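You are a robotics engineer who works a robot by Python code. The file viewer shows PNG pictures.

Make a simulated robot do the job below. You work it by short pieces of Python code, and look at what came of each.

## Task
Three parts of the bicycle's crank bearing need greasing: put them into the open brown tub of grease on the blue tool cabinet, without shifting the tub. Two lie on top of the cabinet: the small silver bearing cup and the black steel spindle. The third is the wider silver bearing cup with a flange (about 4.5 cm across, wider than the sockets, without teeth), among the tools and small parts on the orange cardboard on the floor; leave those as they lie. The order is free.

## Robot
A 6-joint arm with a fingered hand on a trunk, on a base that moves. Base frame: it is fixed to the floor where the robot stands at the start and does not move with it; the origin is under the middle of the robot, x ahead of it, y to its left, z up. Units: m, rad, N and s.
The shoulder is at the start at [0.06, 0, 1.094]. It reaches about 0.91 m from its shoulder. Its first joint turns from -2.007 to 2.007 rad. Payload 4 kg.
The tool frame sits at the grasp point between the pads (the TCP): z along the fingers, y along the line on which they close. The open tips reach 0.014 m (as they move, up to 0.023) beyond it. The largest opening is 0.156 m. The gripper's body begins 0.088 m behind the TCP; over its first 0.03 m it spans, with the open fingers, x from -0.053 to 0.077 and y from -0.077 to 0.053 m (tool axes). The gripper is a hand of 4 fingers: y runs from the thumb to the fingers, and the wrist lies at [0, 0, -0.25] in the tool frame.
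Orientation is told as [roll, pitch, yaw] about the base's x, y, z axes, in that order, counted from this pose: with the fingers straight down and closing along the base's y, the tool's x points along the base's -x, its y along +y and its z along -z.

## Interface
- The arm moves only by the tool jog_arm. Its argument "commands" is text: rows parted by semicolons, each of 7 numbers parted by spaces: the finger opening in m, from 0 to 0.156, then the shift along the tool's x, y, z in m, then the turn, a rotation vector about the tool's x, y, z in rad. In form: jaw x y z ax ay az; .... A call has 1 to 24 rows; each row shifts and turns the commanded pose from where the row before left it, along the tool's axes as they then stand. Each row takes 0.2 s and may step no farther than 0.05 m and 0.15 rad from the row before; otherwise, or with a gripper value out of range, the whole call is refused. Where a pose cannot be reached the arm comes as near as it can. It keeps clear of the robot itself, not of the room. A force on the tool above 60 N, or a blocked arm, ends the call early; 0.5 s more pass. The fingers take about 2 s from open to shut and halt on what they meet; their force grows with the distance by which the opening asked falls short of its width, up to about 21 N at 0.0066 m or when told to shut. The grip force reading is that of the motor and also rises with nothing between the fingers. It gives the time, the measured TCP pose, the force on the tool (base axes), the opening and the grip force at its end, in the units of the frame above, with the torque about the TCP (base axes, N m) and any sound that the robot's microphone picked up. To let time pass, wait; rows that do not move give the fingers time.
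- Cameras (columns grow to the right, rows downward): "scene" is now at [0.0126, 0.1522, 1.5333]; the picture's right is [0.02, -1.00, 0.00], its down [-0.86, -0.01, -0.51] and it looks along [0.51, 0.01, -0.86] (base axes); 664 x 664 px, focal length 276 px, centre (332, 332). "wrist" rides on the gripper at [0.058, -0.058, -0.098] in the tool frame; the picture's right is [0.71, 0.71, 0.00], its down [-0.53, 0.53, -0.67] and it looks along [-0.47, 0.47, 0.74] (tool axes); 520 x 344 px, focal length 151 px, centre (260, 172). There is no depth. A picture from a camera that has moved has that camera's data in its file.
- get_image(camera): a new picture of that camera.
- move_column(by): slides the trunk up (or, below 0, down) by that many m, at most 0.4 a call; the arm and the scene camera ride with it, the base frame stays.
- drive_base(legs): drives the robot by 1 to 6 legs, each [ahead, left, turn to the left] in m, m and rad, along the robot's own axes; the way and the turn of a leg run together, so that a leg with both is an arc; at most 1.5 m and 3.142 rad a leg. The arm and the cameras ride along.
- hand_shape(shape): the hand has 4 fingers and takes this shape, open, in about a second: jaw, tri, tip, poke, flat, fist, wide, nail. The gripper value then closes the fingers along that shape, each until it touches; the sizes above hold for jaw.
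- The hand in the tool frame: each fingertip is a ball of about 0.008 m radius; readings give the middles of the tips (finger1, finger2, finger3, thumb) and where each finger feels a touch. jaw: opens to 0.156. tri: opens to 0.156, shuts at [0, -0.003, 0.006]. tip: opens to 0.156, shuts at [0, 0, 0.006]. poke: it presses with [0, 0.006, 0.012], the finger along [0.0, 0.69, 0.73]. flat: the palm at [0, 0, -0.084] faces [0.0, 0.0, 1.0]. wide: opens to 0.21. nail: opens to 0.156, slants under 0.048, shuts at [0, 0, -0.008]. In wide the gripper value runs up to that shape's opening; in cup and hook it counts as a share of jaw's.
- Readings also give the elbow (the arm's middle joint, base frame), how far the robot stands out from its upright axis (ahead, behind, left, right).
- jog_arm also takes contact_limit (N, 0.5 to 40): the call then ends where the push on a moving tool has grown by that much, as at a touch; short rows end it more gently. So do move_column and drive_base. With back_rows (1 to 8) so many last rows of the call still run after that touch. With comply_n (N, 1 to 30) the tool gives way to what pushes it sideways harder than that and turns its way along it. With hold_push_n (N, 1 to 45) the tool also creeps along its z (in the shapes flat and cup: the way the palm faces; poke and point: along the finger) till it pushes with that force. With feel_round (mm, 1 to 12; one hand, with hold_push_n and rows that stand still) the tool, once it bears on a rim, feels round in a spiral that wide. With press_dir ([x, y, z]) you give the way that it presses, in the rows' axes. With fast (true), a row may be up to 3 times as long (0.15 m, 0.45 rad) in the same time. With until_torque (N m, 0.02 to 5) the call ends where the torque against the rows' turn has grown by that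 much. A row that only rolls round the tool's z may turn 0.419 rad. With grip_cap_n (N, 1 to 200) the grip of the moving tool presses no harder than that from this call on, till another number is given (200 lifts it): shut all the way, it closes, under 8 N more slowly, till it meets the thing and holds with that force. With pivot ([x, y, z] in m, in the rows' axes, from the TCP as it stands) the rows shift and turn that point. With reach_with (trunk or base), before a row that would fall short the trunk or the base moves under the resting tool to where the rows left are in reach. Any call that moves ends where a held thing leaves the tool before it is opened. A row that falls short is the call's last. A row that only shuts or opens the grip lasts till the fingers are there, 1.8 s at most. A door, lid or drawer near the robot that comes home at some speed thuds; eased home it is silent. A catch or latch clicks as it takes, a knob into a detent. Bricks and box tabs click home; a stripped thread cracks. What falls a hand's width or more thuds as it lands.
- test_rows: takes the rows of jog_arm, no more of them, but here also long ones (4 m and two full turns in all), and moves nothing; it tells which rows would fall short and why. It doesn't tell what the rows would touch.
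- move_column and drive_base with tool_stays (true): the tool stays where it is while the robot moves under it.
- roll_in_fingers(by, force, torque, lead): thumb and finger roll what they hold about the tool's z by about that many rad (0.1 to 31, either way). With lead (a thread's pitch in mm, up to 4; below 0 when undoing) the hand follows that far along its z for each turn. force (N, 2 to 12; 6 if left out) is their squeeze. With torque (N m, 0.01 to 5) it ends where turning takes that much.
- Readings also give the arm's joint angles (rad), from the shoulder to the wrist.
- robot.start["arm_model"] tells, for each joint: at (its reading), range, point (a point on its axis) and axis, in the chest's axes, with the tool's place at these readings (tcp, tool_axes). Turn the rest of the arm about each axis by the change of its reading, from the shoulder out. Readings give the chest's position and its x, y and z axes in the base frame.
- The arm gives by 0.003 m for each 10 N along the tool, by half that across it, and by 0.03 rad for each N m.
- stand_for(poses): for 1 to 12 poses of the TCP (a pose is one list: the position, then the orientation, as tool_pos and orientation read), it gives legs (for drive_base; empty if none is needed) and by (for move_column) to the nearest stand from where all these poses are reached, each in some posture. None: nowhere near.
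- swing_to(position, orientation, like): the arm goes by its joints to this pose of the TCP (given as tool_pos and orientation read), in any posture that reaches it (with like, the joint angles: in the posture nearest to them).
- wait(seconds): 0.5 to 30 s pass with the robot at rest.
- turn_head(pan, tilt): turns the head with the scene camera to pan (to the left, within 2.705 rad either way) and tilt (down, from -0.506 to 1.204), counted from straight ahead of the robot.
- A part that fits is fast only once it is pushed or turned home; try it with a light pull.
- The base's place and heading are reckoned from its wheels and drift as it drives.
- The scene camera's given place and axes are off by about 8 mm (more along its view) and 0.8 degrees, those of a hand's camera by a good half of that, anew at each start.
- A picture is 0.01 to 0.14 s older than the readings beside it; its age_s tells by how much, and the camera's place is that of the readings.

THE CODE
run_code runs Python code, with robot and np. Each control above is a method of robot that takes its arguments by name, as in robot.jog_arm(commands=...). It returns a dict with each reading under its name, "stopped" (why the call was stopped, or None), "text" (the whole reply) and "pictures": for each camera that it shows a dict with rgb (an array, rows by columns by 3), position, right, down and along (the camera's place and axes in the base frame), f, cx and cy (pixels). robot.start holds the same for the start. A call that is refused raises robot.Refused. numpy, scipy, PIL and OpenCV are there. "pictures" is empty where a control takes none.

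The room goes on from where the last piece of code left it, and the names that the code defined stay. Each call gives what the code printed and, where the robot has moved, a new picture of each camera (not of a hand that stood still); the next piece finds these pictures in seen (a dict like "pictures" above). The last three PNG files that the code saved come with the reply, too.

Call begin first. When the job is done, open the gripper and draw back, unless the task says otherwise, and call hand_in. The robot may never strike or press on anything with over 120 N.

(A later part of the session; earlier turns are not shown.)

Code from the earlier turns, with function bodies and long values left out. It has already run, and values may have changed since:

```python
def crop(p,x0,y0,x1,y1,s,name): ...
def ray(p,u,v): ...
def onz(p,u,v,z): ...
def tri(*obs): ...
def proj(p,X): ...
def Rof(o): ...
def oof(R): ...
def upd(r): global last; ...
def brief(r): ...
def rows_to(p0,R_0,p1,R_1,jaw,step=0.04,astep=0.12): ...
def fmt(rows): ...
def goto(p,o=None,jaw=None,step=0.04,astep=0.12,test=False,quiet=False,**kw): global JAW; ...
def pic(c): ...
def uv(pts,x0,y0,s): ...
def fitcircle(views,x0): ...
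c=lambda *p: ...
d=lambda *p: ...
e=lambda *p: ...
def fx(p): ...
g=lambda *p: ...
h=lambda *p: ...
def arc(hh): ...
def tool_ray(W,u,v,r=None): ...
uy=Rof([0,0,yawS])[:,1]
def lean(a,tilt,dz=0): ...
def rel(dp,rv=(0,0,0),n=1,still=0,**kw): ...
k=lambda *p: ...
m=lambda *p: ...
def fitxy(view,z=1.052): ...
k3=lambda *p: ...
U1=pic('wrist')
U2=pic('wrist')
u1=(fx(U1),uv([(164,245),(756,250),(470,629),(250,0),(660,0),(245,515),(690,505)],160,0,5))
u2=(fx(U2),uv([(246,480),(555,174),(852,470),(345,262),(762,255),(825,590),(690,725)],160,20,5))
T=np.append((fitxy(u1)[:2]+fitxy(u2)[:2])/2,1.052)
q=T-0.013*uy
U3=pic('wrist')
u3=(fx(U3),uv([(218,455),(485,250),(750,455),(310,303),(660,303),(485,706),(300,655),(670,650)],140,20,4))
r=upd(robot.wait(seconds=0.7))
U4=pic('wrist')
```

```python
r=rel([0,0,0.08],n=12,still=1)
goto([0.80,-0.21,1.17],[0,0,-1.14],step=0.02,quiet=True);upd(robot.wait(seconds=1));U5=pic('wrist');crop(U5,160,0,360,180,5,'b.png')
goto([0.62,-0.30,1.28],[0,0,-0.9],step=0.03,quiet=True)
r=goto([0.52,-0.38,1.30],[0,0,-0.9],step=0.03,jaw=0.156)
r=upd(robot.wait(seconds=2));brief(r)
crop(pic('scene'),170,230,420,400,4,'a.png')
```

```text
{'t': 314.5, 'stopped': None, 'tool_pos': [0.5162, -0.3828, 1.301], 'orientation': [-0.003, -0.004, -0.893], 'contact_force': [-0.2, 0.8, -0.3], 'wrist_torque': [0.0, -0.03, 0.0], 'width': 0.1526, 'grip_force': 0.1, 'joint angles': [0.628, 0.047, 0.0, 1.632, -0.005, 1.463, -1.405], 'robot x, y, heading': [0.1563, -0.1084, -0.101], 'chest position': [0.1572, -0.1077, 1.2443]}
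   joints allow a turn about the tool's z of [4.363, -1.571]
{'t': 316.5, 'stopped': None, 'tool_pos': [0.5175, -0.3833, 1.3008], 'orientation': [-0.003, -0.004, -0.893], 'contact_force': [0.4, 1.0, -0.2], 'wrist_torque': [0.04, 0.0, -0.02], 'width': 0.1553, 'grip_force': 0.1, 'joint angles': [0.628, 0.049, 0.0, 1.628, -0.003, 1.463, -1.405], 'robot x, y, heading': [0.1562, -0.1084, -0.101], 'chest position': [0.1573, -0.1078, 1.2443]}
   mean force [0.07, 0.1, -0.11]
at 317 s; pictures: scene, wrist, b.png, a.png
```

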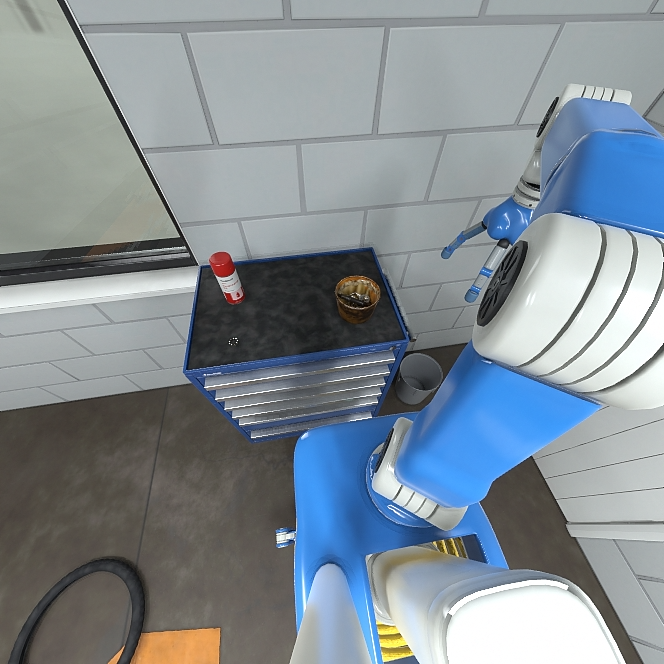

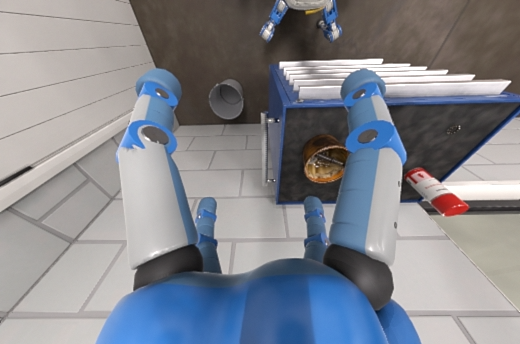

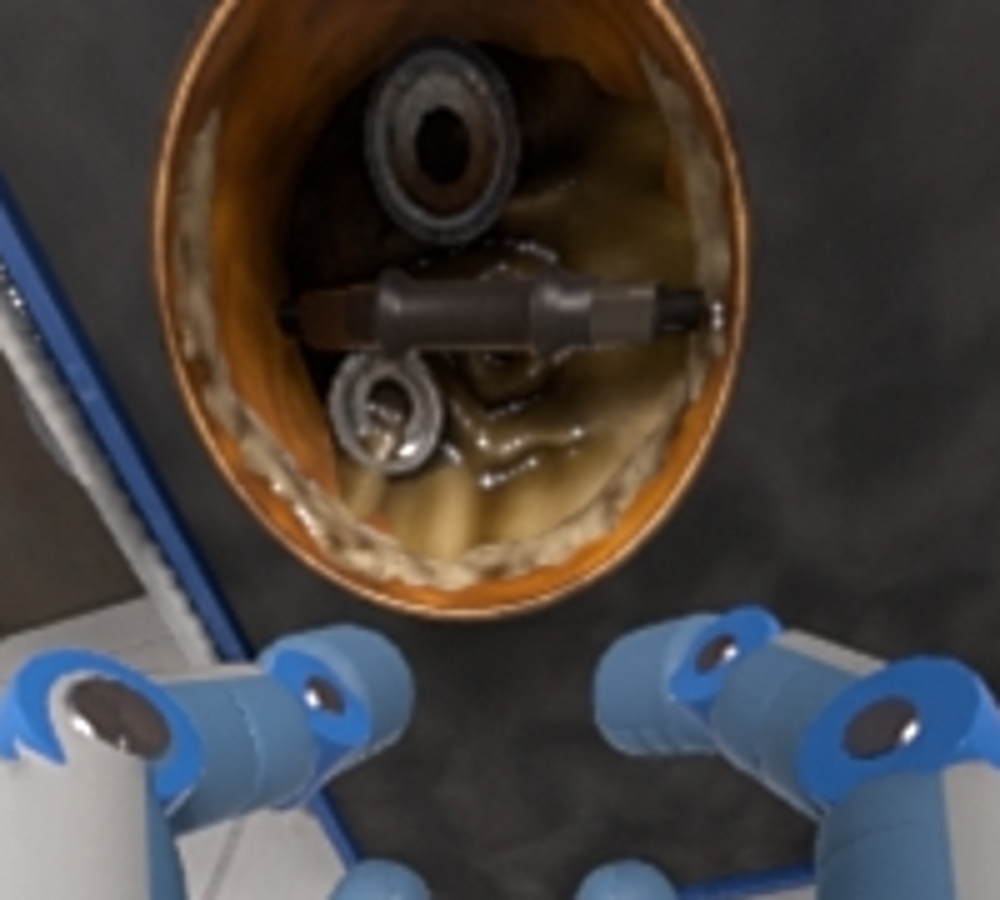

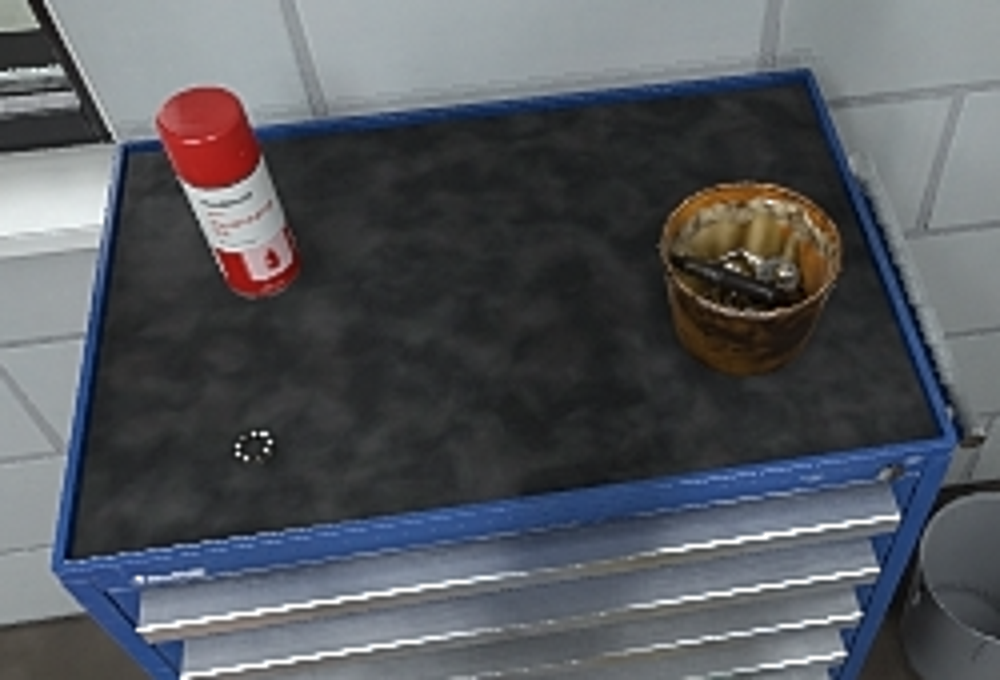

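Request:
hand_in()

```text
Handed in.
```

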